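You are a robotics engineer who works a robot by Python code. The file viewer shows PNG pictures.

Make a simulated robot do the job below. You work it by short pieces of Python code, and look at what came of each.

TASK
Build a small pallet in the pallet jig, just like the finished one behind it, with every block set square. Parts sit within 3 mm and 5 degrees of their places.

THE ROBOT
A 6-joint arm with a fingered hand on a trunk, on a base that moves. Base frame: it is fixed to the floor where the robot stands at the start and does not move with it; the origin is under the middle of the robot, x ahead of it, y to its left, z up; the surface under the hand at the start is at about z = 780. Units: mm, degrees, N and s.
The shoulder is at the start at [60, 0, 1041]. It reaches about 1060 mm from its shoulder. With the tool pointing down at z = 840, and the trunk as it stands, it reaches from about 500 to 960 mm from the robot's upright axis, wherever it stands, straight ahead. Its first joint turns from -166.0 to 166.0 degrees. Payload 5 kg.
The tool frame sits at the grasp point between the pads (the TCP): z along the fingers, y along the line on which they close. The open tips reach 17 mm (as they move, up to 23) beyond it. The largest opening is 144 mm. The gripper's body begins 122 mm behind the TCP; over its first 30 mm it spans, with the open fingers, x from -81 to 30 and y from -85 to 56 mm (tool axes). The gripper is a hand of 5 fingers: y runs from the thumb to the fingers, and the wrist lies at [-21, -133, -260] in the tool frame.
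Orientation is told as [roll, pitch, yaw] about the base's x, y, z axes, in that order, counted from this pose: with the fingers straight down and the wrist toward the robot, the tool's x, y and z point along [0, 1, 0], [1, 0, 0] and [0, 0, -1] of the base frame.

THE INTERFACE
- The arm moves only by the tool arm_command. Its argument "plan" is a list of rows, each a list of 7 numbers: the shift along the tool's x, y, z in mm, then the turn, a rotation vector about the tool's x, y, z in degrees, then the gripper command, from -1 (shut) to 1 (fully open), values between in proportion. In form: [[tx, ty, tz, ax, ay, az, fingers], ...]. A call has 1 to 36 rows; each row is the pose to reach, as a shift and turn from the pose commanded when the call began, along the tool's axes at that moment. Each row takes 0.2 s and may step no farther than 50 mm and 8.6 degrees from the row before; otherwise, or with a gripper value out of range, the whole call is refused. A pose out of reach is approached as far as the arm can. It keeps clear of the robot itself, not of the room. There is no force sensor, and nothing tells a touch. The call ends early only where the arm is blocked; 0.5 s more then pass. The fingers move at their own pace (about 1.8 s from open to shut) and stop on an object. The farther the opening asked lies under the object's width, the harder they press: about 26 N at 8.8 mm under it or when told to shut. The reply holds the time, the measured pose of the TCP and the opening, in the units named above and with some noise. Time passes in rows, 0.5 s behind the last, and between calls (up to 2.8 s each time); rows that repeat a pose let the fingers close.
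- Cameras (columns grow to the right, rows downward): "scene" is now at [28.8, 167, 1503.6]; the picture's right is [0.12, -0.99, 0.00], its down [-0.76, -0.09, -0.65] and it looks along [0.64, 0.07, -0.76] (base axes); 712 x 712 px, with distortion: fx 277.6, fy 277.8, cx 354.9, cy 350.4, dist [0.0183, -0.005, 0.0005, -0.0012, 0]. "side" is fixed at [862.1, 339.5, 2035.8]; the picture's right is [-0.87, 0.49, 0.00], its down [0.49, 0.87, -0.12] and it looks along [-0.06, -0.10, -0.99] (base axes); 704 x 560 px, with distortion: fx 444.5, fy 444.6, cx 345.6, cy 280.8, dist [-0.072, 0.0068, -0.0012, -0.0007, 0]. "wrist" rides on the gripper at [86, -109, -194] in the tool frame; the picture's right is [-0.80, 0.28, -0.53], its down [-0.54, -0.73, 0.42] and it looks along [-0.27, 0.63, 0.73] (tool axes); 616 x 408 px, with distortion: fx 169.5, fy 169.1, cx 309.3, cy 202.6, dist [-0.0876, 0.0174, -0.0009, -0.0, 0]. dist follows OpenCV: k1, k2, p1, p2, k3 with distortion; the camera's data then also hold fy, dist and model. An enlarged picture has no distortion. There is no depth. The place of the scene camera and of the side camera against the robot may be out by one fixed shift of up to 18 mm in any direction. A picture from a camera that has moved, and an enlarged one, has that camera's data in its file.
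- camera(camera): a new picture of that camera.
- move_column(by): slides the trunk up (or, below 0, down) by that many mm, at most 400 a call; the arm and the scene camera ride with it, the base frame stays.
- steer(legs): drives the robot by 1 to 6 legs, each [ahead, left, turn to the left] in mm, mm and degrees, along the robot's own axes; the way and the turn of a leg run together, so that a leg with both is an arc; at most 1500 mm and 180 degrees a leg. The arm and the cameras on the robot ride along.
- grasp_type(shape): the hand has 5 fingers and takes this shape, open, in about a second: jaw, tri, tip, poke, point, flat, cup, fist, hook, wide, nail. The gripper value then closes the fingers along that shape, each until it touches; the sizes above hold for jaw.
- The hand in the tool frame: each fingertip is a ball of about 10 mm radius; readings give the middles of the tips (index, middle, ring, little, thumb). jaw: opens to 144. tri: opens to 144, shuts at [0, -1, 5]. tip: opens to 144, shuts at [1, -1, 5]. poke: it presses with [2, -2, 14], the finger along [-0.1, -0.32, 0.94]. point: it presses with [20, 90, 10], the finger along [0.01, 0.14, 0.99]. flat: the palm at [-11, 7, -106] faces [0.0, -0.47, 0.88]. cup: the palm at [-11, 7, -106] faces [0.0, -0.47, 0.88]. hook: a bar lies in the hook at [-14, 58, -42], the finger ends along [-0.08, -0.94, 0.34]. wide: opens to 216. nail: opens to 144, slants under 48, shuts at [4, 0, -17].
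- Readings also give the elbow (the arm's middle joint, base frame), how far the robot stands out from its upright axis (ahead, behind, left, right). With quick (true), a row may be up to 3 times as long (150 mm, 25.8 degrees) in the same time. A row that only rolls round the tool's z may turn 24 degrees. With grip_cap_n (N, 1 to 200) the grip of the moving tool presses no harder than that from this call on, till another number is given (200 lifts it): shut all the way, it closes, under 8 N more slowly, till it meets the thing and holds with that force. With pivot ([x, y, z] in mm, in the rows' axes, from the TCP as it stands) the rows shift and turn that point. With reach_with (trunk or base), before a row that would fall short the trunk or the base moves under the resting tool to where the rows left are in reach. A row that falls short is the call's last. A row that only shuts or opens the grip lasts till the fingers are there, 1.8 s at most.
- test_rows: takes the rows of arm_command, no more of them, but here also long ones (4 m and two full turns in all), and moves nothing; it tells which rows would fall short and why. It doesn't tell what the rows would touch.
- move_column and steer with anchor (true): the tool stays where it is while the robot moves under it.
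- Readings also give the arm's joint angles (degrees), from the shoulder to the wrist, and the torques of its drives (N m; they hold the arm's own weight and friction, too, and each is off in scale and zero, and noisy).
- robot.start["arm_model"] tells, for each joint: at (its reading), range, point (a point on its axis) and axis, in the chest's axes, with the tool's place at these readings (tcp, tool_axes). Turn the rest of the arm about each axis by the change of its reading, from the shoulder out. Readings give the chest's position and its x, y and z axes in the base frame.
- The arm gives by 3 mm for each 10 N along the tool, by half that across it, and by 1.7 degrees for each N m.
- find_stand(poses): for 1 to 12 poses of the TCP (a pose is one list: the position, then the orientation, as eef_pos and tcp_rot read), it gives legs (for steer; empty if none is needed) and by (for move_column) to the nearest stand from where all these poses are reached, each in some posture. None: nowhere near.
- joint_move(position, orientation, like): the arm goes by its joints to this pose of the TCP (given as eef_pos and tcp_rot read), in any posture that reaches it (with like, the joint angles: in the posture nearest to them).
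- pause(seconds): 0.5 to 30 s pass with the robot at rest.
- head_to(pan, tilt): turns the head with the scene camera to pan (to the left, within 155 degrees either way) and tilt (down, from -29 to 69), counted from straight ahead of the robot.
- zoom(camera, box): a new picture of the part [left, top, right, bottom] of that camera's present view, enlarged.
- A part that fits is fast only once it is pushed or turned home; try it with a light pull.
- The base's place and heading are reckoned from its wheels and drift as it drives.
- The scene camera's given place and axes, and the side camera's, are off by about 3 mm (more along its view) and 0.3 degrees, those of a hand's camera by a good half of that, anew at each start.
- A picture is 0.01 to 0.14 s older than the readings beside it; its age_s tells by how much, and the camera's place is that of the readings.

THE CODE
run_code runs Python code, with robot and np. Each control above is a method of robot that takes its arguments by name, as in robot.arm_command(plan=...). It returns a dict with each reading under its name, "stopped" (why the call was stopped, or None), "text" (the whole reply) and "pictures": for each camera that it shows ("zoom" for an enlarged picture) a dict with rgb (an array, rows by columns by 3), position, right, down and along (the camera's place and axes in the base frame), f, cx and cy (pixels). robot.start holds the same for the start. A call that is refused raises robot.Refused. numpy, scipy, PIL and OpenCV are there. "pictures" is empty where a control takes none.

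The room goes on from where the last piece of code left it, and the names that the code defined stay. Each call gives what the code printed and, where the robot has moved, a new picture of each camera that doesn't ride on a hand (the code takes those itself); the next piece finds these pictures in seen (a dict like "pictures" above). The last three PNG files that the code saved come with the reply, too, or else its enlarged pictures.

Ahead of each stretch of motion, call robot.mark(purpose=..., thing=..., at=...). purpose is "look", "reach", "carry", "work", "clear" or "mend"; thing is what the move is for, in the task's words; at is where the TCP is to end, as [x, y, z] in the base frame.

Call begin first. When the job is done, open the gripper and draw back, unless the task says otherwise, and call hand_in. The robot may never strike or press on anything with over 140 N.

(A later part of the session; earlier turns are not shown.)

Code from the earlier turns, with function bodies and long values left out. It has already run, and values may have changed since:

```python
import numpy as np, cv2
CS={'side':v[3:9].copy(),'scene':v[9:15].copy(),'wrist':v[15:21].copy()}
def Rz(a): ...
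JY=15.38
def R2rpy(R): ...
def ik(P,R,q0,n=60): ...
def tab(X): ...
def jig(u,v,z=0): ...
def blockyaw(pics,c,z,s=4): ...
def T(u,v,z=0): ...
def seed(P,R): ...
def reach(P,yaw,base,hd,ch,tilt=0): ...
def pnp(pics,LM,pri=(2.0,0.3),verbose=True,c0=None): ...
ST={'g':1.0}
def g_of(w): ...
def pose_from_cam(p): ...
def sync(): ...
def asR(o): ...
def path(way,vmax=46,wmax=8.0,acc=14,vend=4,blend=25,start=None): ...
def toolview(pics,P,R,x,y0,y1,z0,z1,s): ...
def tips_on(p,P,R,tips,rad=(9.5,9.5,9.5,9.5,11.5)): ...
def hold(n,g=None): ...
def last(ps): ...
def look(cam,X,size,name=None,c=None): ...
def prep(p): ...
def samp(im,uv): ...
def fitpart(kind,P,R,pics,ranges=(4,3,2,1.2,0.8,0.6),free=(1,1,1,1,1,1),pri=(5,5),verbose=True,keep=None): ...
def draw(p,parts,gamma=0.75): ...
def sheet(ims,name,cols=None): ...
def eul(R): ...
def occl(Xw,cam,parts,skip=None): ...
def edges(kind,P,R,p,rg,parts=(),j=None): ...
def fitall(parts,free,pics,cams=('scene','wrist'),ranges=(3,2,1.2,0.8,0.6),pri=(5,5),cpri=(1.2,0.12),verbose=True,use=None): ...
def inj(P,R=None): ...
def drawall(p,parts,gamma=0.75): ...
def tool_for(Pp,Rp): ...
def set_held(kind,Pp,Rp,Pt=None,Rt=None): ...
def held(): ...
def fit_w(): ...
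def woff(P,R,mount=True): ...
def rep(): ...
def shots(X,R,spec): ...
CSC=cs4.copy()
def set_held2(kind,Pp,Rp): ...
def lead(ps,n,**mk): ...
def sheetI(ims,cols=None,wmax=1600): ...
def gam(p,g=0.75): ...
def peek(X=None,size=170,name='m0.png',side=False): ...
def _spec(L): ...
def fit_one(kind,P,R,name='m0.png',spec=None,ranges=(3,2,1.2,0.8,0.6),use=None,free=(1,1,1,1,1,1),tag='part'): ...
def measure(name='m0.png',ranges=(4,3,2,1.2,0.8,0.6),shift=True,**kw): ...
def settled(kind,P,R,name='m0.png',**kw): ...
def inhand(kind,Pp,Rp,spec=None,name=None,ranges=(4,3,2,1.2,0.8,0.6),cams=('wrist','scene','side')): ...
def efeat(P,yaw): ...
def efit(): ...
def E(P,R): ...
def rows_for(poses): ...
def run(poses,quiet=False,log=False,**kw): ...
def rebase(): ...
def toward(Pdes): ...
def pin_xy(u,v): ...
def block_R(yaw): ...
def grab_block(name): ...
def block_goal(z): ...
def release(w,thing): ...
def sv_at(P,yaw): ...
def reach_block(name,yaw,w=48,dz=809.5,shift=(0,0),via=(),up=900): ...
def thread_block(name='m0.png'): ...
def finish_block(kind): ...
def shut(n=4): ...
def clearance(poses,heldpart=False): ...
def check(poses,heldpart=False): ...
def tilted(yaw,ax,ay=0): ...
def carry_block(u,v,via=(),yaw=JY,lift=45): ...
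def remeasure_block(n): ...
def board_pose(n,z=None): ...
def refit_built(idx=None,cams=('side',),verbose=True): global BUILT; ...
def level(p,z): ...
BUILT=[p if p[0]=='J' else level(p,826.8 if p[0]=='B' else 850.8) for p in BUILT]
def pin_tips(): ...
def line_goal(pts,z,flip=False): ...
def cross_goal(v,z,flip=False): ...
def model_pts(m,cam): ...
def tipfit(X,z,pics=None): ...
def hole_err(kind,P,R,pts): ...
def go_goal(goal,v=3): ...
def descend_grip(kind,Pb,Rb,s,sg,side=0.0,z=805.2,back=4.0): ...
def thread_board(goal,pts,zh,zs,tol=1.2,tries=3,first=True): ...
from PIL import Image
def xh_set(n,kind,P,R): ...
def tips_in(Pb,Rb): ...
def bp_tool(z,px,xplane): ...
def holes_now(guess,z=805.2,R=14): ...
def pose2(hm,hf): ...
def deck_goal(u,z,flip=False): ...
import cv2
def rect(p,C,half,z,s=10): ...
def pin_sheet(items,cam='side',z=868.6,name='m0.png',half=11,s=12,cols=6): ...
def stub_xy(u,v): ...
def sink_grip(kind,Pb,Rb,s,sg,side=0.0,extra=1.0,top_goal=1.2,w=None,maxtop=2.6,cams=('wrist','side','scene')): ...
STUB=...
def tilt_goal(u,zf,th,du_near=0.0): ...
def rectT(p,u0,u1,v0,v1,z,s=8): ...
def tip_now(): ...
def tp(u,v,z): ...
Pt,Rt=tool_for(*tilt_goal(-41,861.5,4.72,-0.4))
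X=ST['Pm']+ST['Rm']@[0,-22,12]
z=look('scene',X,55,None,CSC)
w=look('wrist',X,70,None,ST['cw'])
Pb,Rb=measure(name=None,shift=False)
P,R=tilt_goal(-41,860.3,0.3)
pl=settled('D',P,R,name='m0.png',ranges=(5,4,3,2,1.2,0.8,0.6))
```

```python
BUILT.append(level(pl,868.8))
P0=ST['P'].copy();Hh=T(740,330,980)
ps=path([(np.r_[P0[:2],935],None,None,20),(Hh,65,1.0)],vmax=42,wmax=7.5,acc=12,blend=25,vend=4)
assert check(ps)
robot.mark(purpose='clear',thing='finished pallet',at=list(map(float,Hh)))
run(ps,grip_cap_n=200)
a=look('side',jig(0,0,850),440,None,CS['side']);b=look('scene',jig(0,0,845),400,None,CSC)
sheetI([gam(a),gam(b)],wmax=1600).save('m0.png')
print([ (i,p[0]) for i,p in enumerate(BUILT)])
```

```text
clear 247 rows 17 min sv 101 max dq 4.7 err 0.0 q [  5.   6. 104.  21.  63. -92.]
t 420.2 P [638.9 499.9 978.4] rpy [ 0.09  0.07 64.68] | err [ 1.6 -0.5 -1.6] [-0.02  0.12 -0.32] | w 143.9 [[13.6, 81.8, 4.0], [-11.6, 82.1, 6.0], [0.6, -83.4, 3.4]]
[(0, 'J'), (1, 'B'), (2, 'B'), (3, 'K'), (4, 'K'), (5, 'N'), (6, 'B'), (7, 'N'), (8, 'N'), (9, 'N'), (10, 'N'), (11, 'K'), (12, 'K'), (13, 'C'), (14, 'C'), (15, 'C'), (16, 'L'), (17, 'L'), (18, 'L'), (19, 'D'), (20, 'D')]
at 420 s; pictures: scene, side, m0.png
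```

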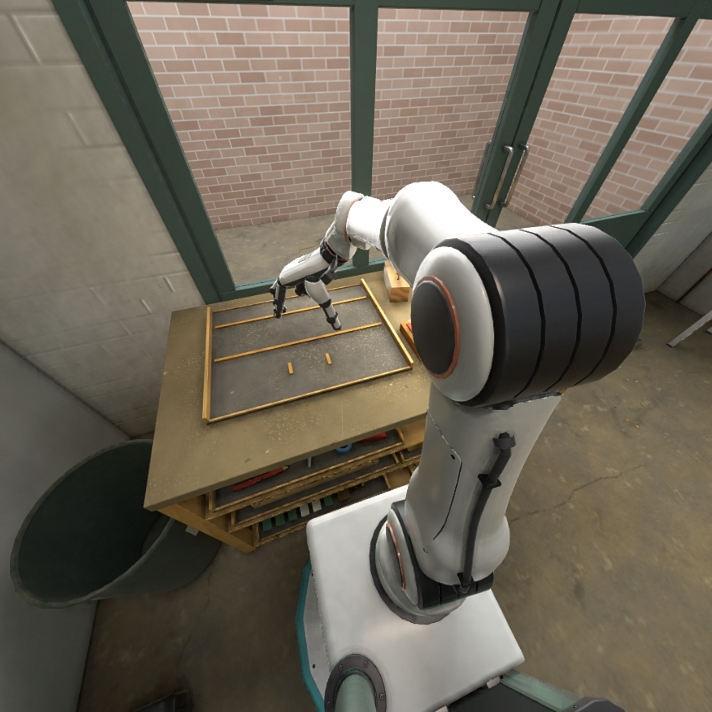

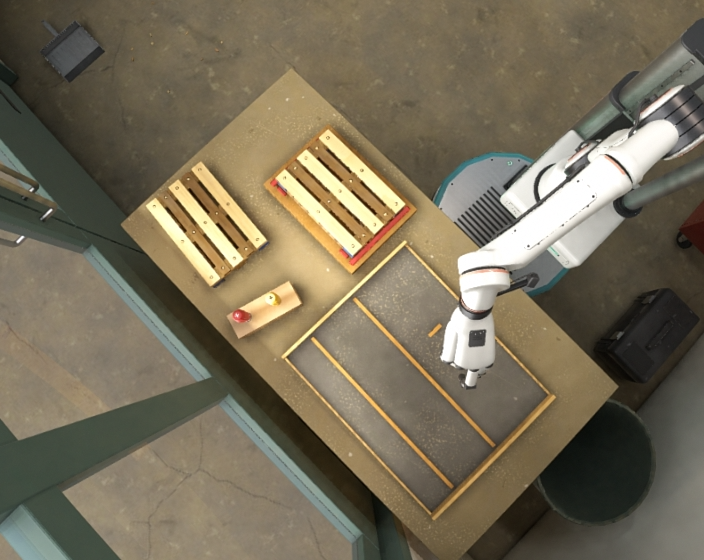

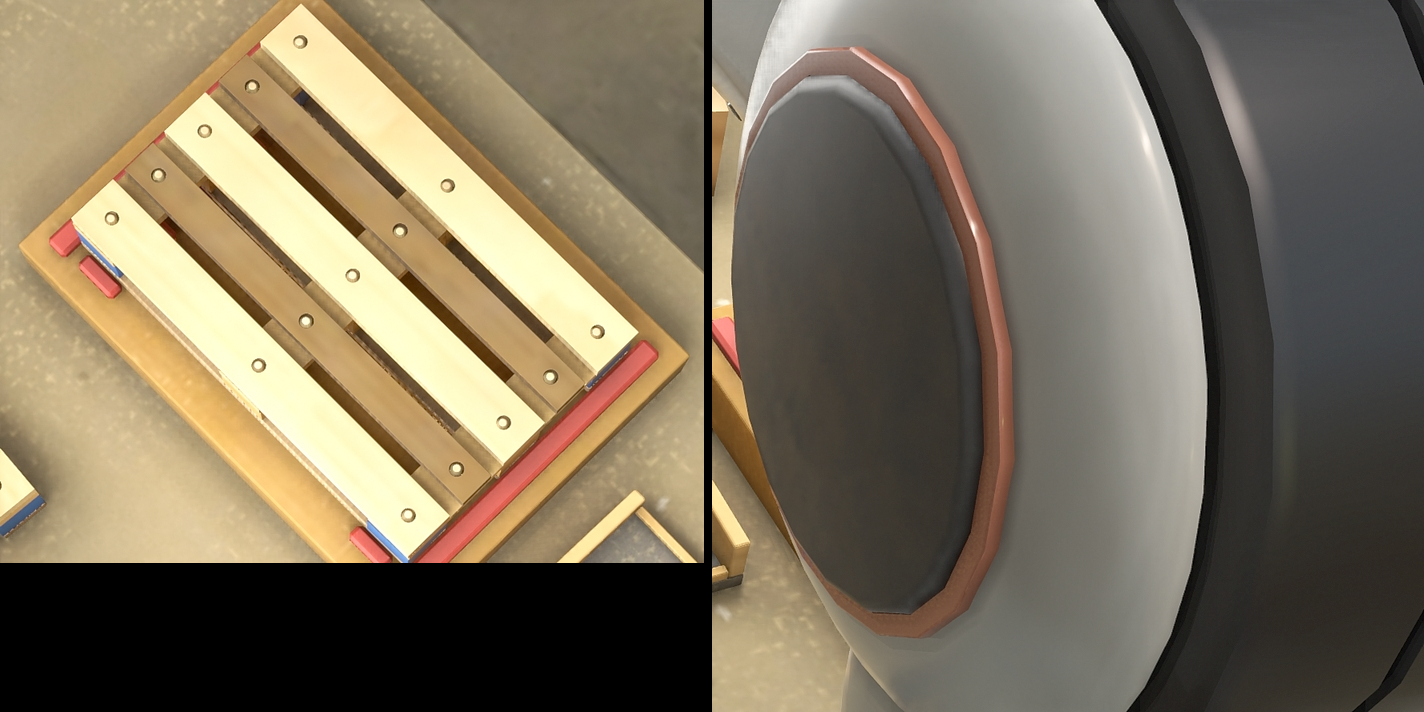

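```python
old=[p for p in BUILT]
pc=refit_built(idx=[i for i,p in enumerate(BUILT) if p[0] in 'CLDKN'])
a=look('side',jig(0,0,850),480,None,CS['side'])
# sample pallet: behind the jig
S=jig(285,-10,830)
b=look('side',S,480,None,CS['side'])
def rectJ(p,C,z,hu=150,hv=200,s=1.9):
    us=np.arange(hu,-hu,-1/s);vs=np.arange(hv,-hv,-1/s);U,V=np.meshgrid(us,vs,indexing='ij')
    X=np.array([C[0],C[1],z])+U[...,None]*Rz(JY)[:,0]+V[...,None]*Rz(JY)[:,1]
    d=X-p['position'];w=d@p['along'];mx=(p['cx']+p['f']*(d@p['right'])/w).astype(np.float32);my=(p['cy']+p['f']*(d@p['down'])/w).astype(np.float32)
    return cv2.remap(p['rgb'],mx,my,cv2.INTER_CUBIC)
Image.fromarray(np.hstack([rectJ(a,jig(0,0),868.8),rectJ(b,S,832)])).save('m0.png')
sheetI([drawall(p,BUILT) for p in pc['side']],3,1500).save('m1.png')
w=robot.camera(camera='wrist')['pictures']['wrist'];Image.fromarray(w['rgb']).resize((1232,816)).save('m2.png')
```

```text
side/free 2100/2381 | 
3 K [  81.26 -131.18  850.8 ] 0.67 | 4 K [ 82.22 132.86 850.8 ] 1.09 | 5 N [ 82.69   1.4  850.8 ] 0.12 | 7 N [  -0.1  -131.11  850.8 ] 1.09 | 8 N [ -0.09   0.79 850.8 ] 1.06 | 9 N [  0.79 132.65 850.8 ] 0.78 | 10 N [-83.13   0.47 850.8 ] 1.24 | 11 K [ -82.12 -131.84  850.8 ] 0.41 | 12 K [-82.34 132.01 850.8 ] 0.54 | 13 C [   0.83 -130.98  859.8 ] 0.03 | 14 C [ -0.     1.21 859.8 ] -0.01 | 15 C [  0.64 132.42 859.8 ] 0.27 | 16 L [ 81.48   1.27 868.8 ] -0.13 | 17 L [ -0.16   1.23 868.8 ] 0.31 | 18 L [-83.01   1.3  868.8 ] -0.04 | 19 D [ 40.81   1.48 868.8 ] 0.16 | 20 D [-41.45   0.95 868.8 ] 0.21 |
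at 420 s; pictures: m0.png, m1.png, m2.png
```

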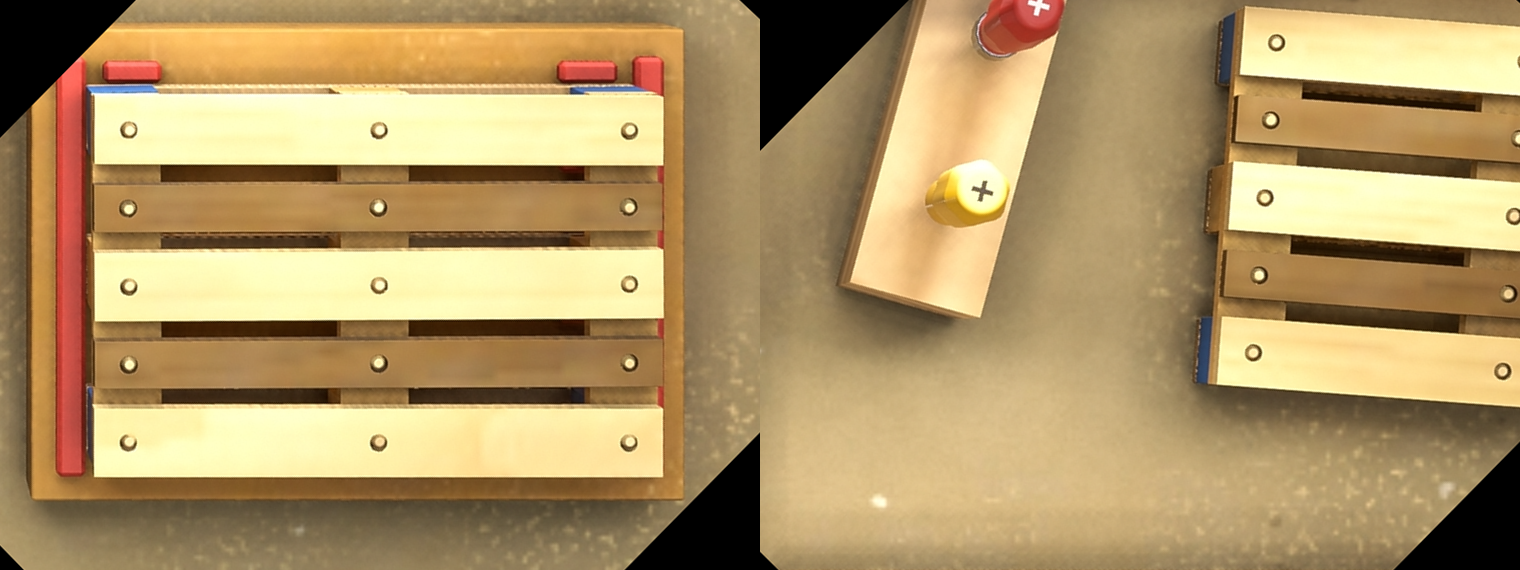

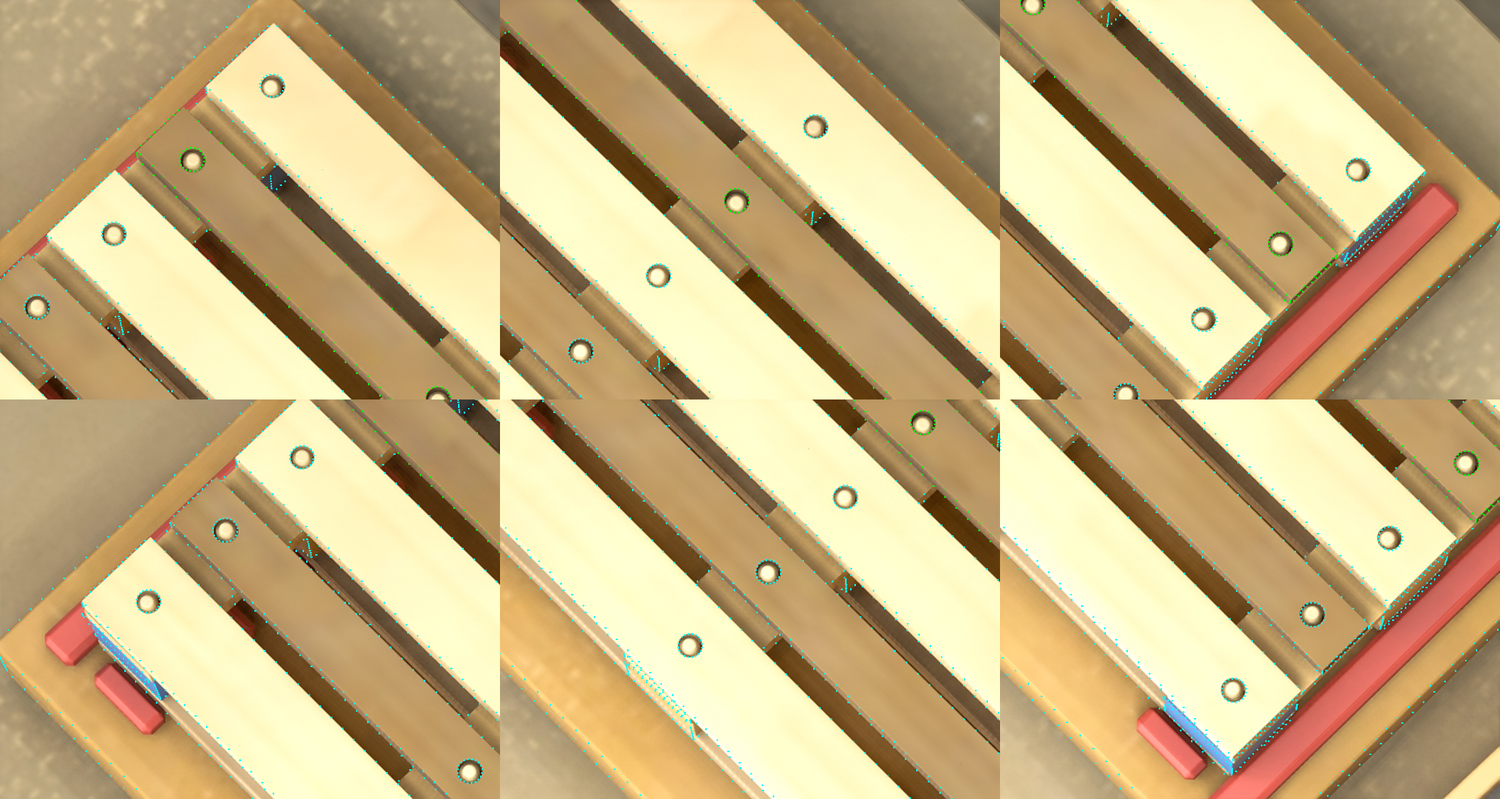

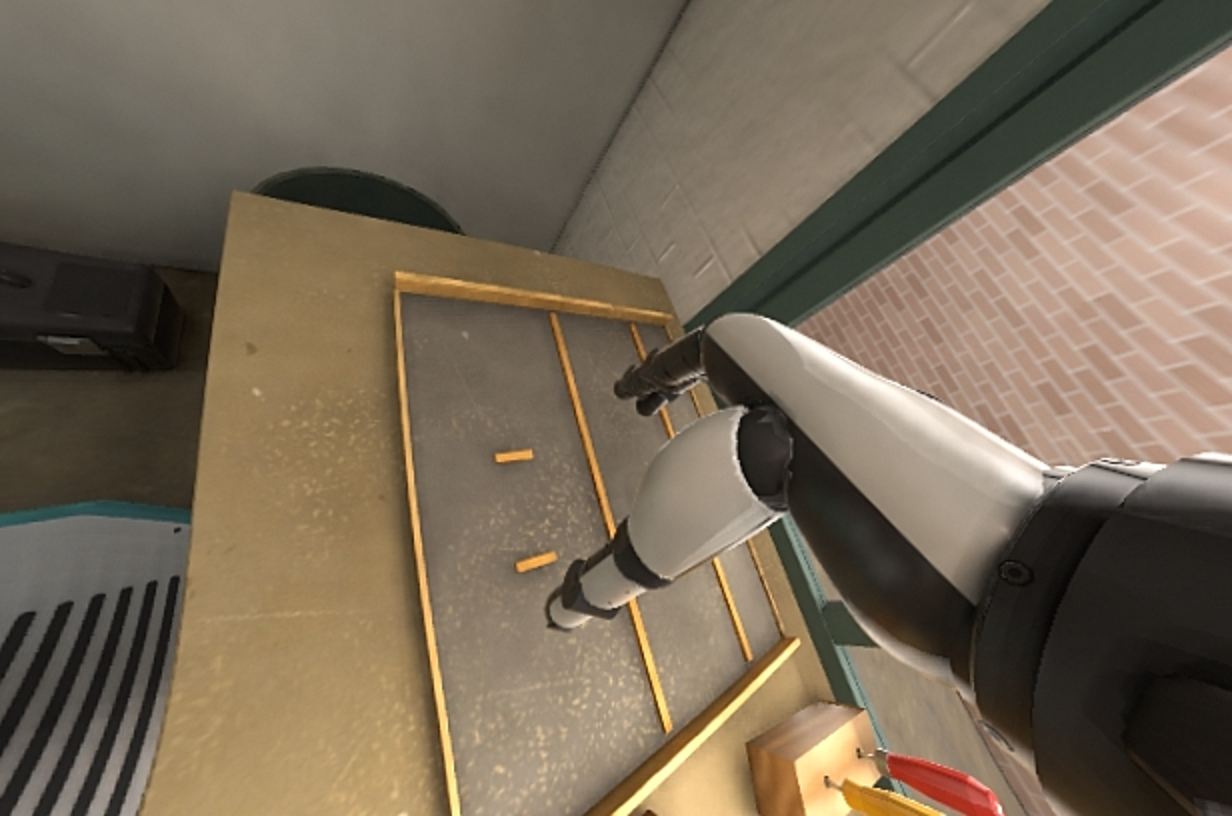

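Request:
hand_in()

```text
Handed in.
```

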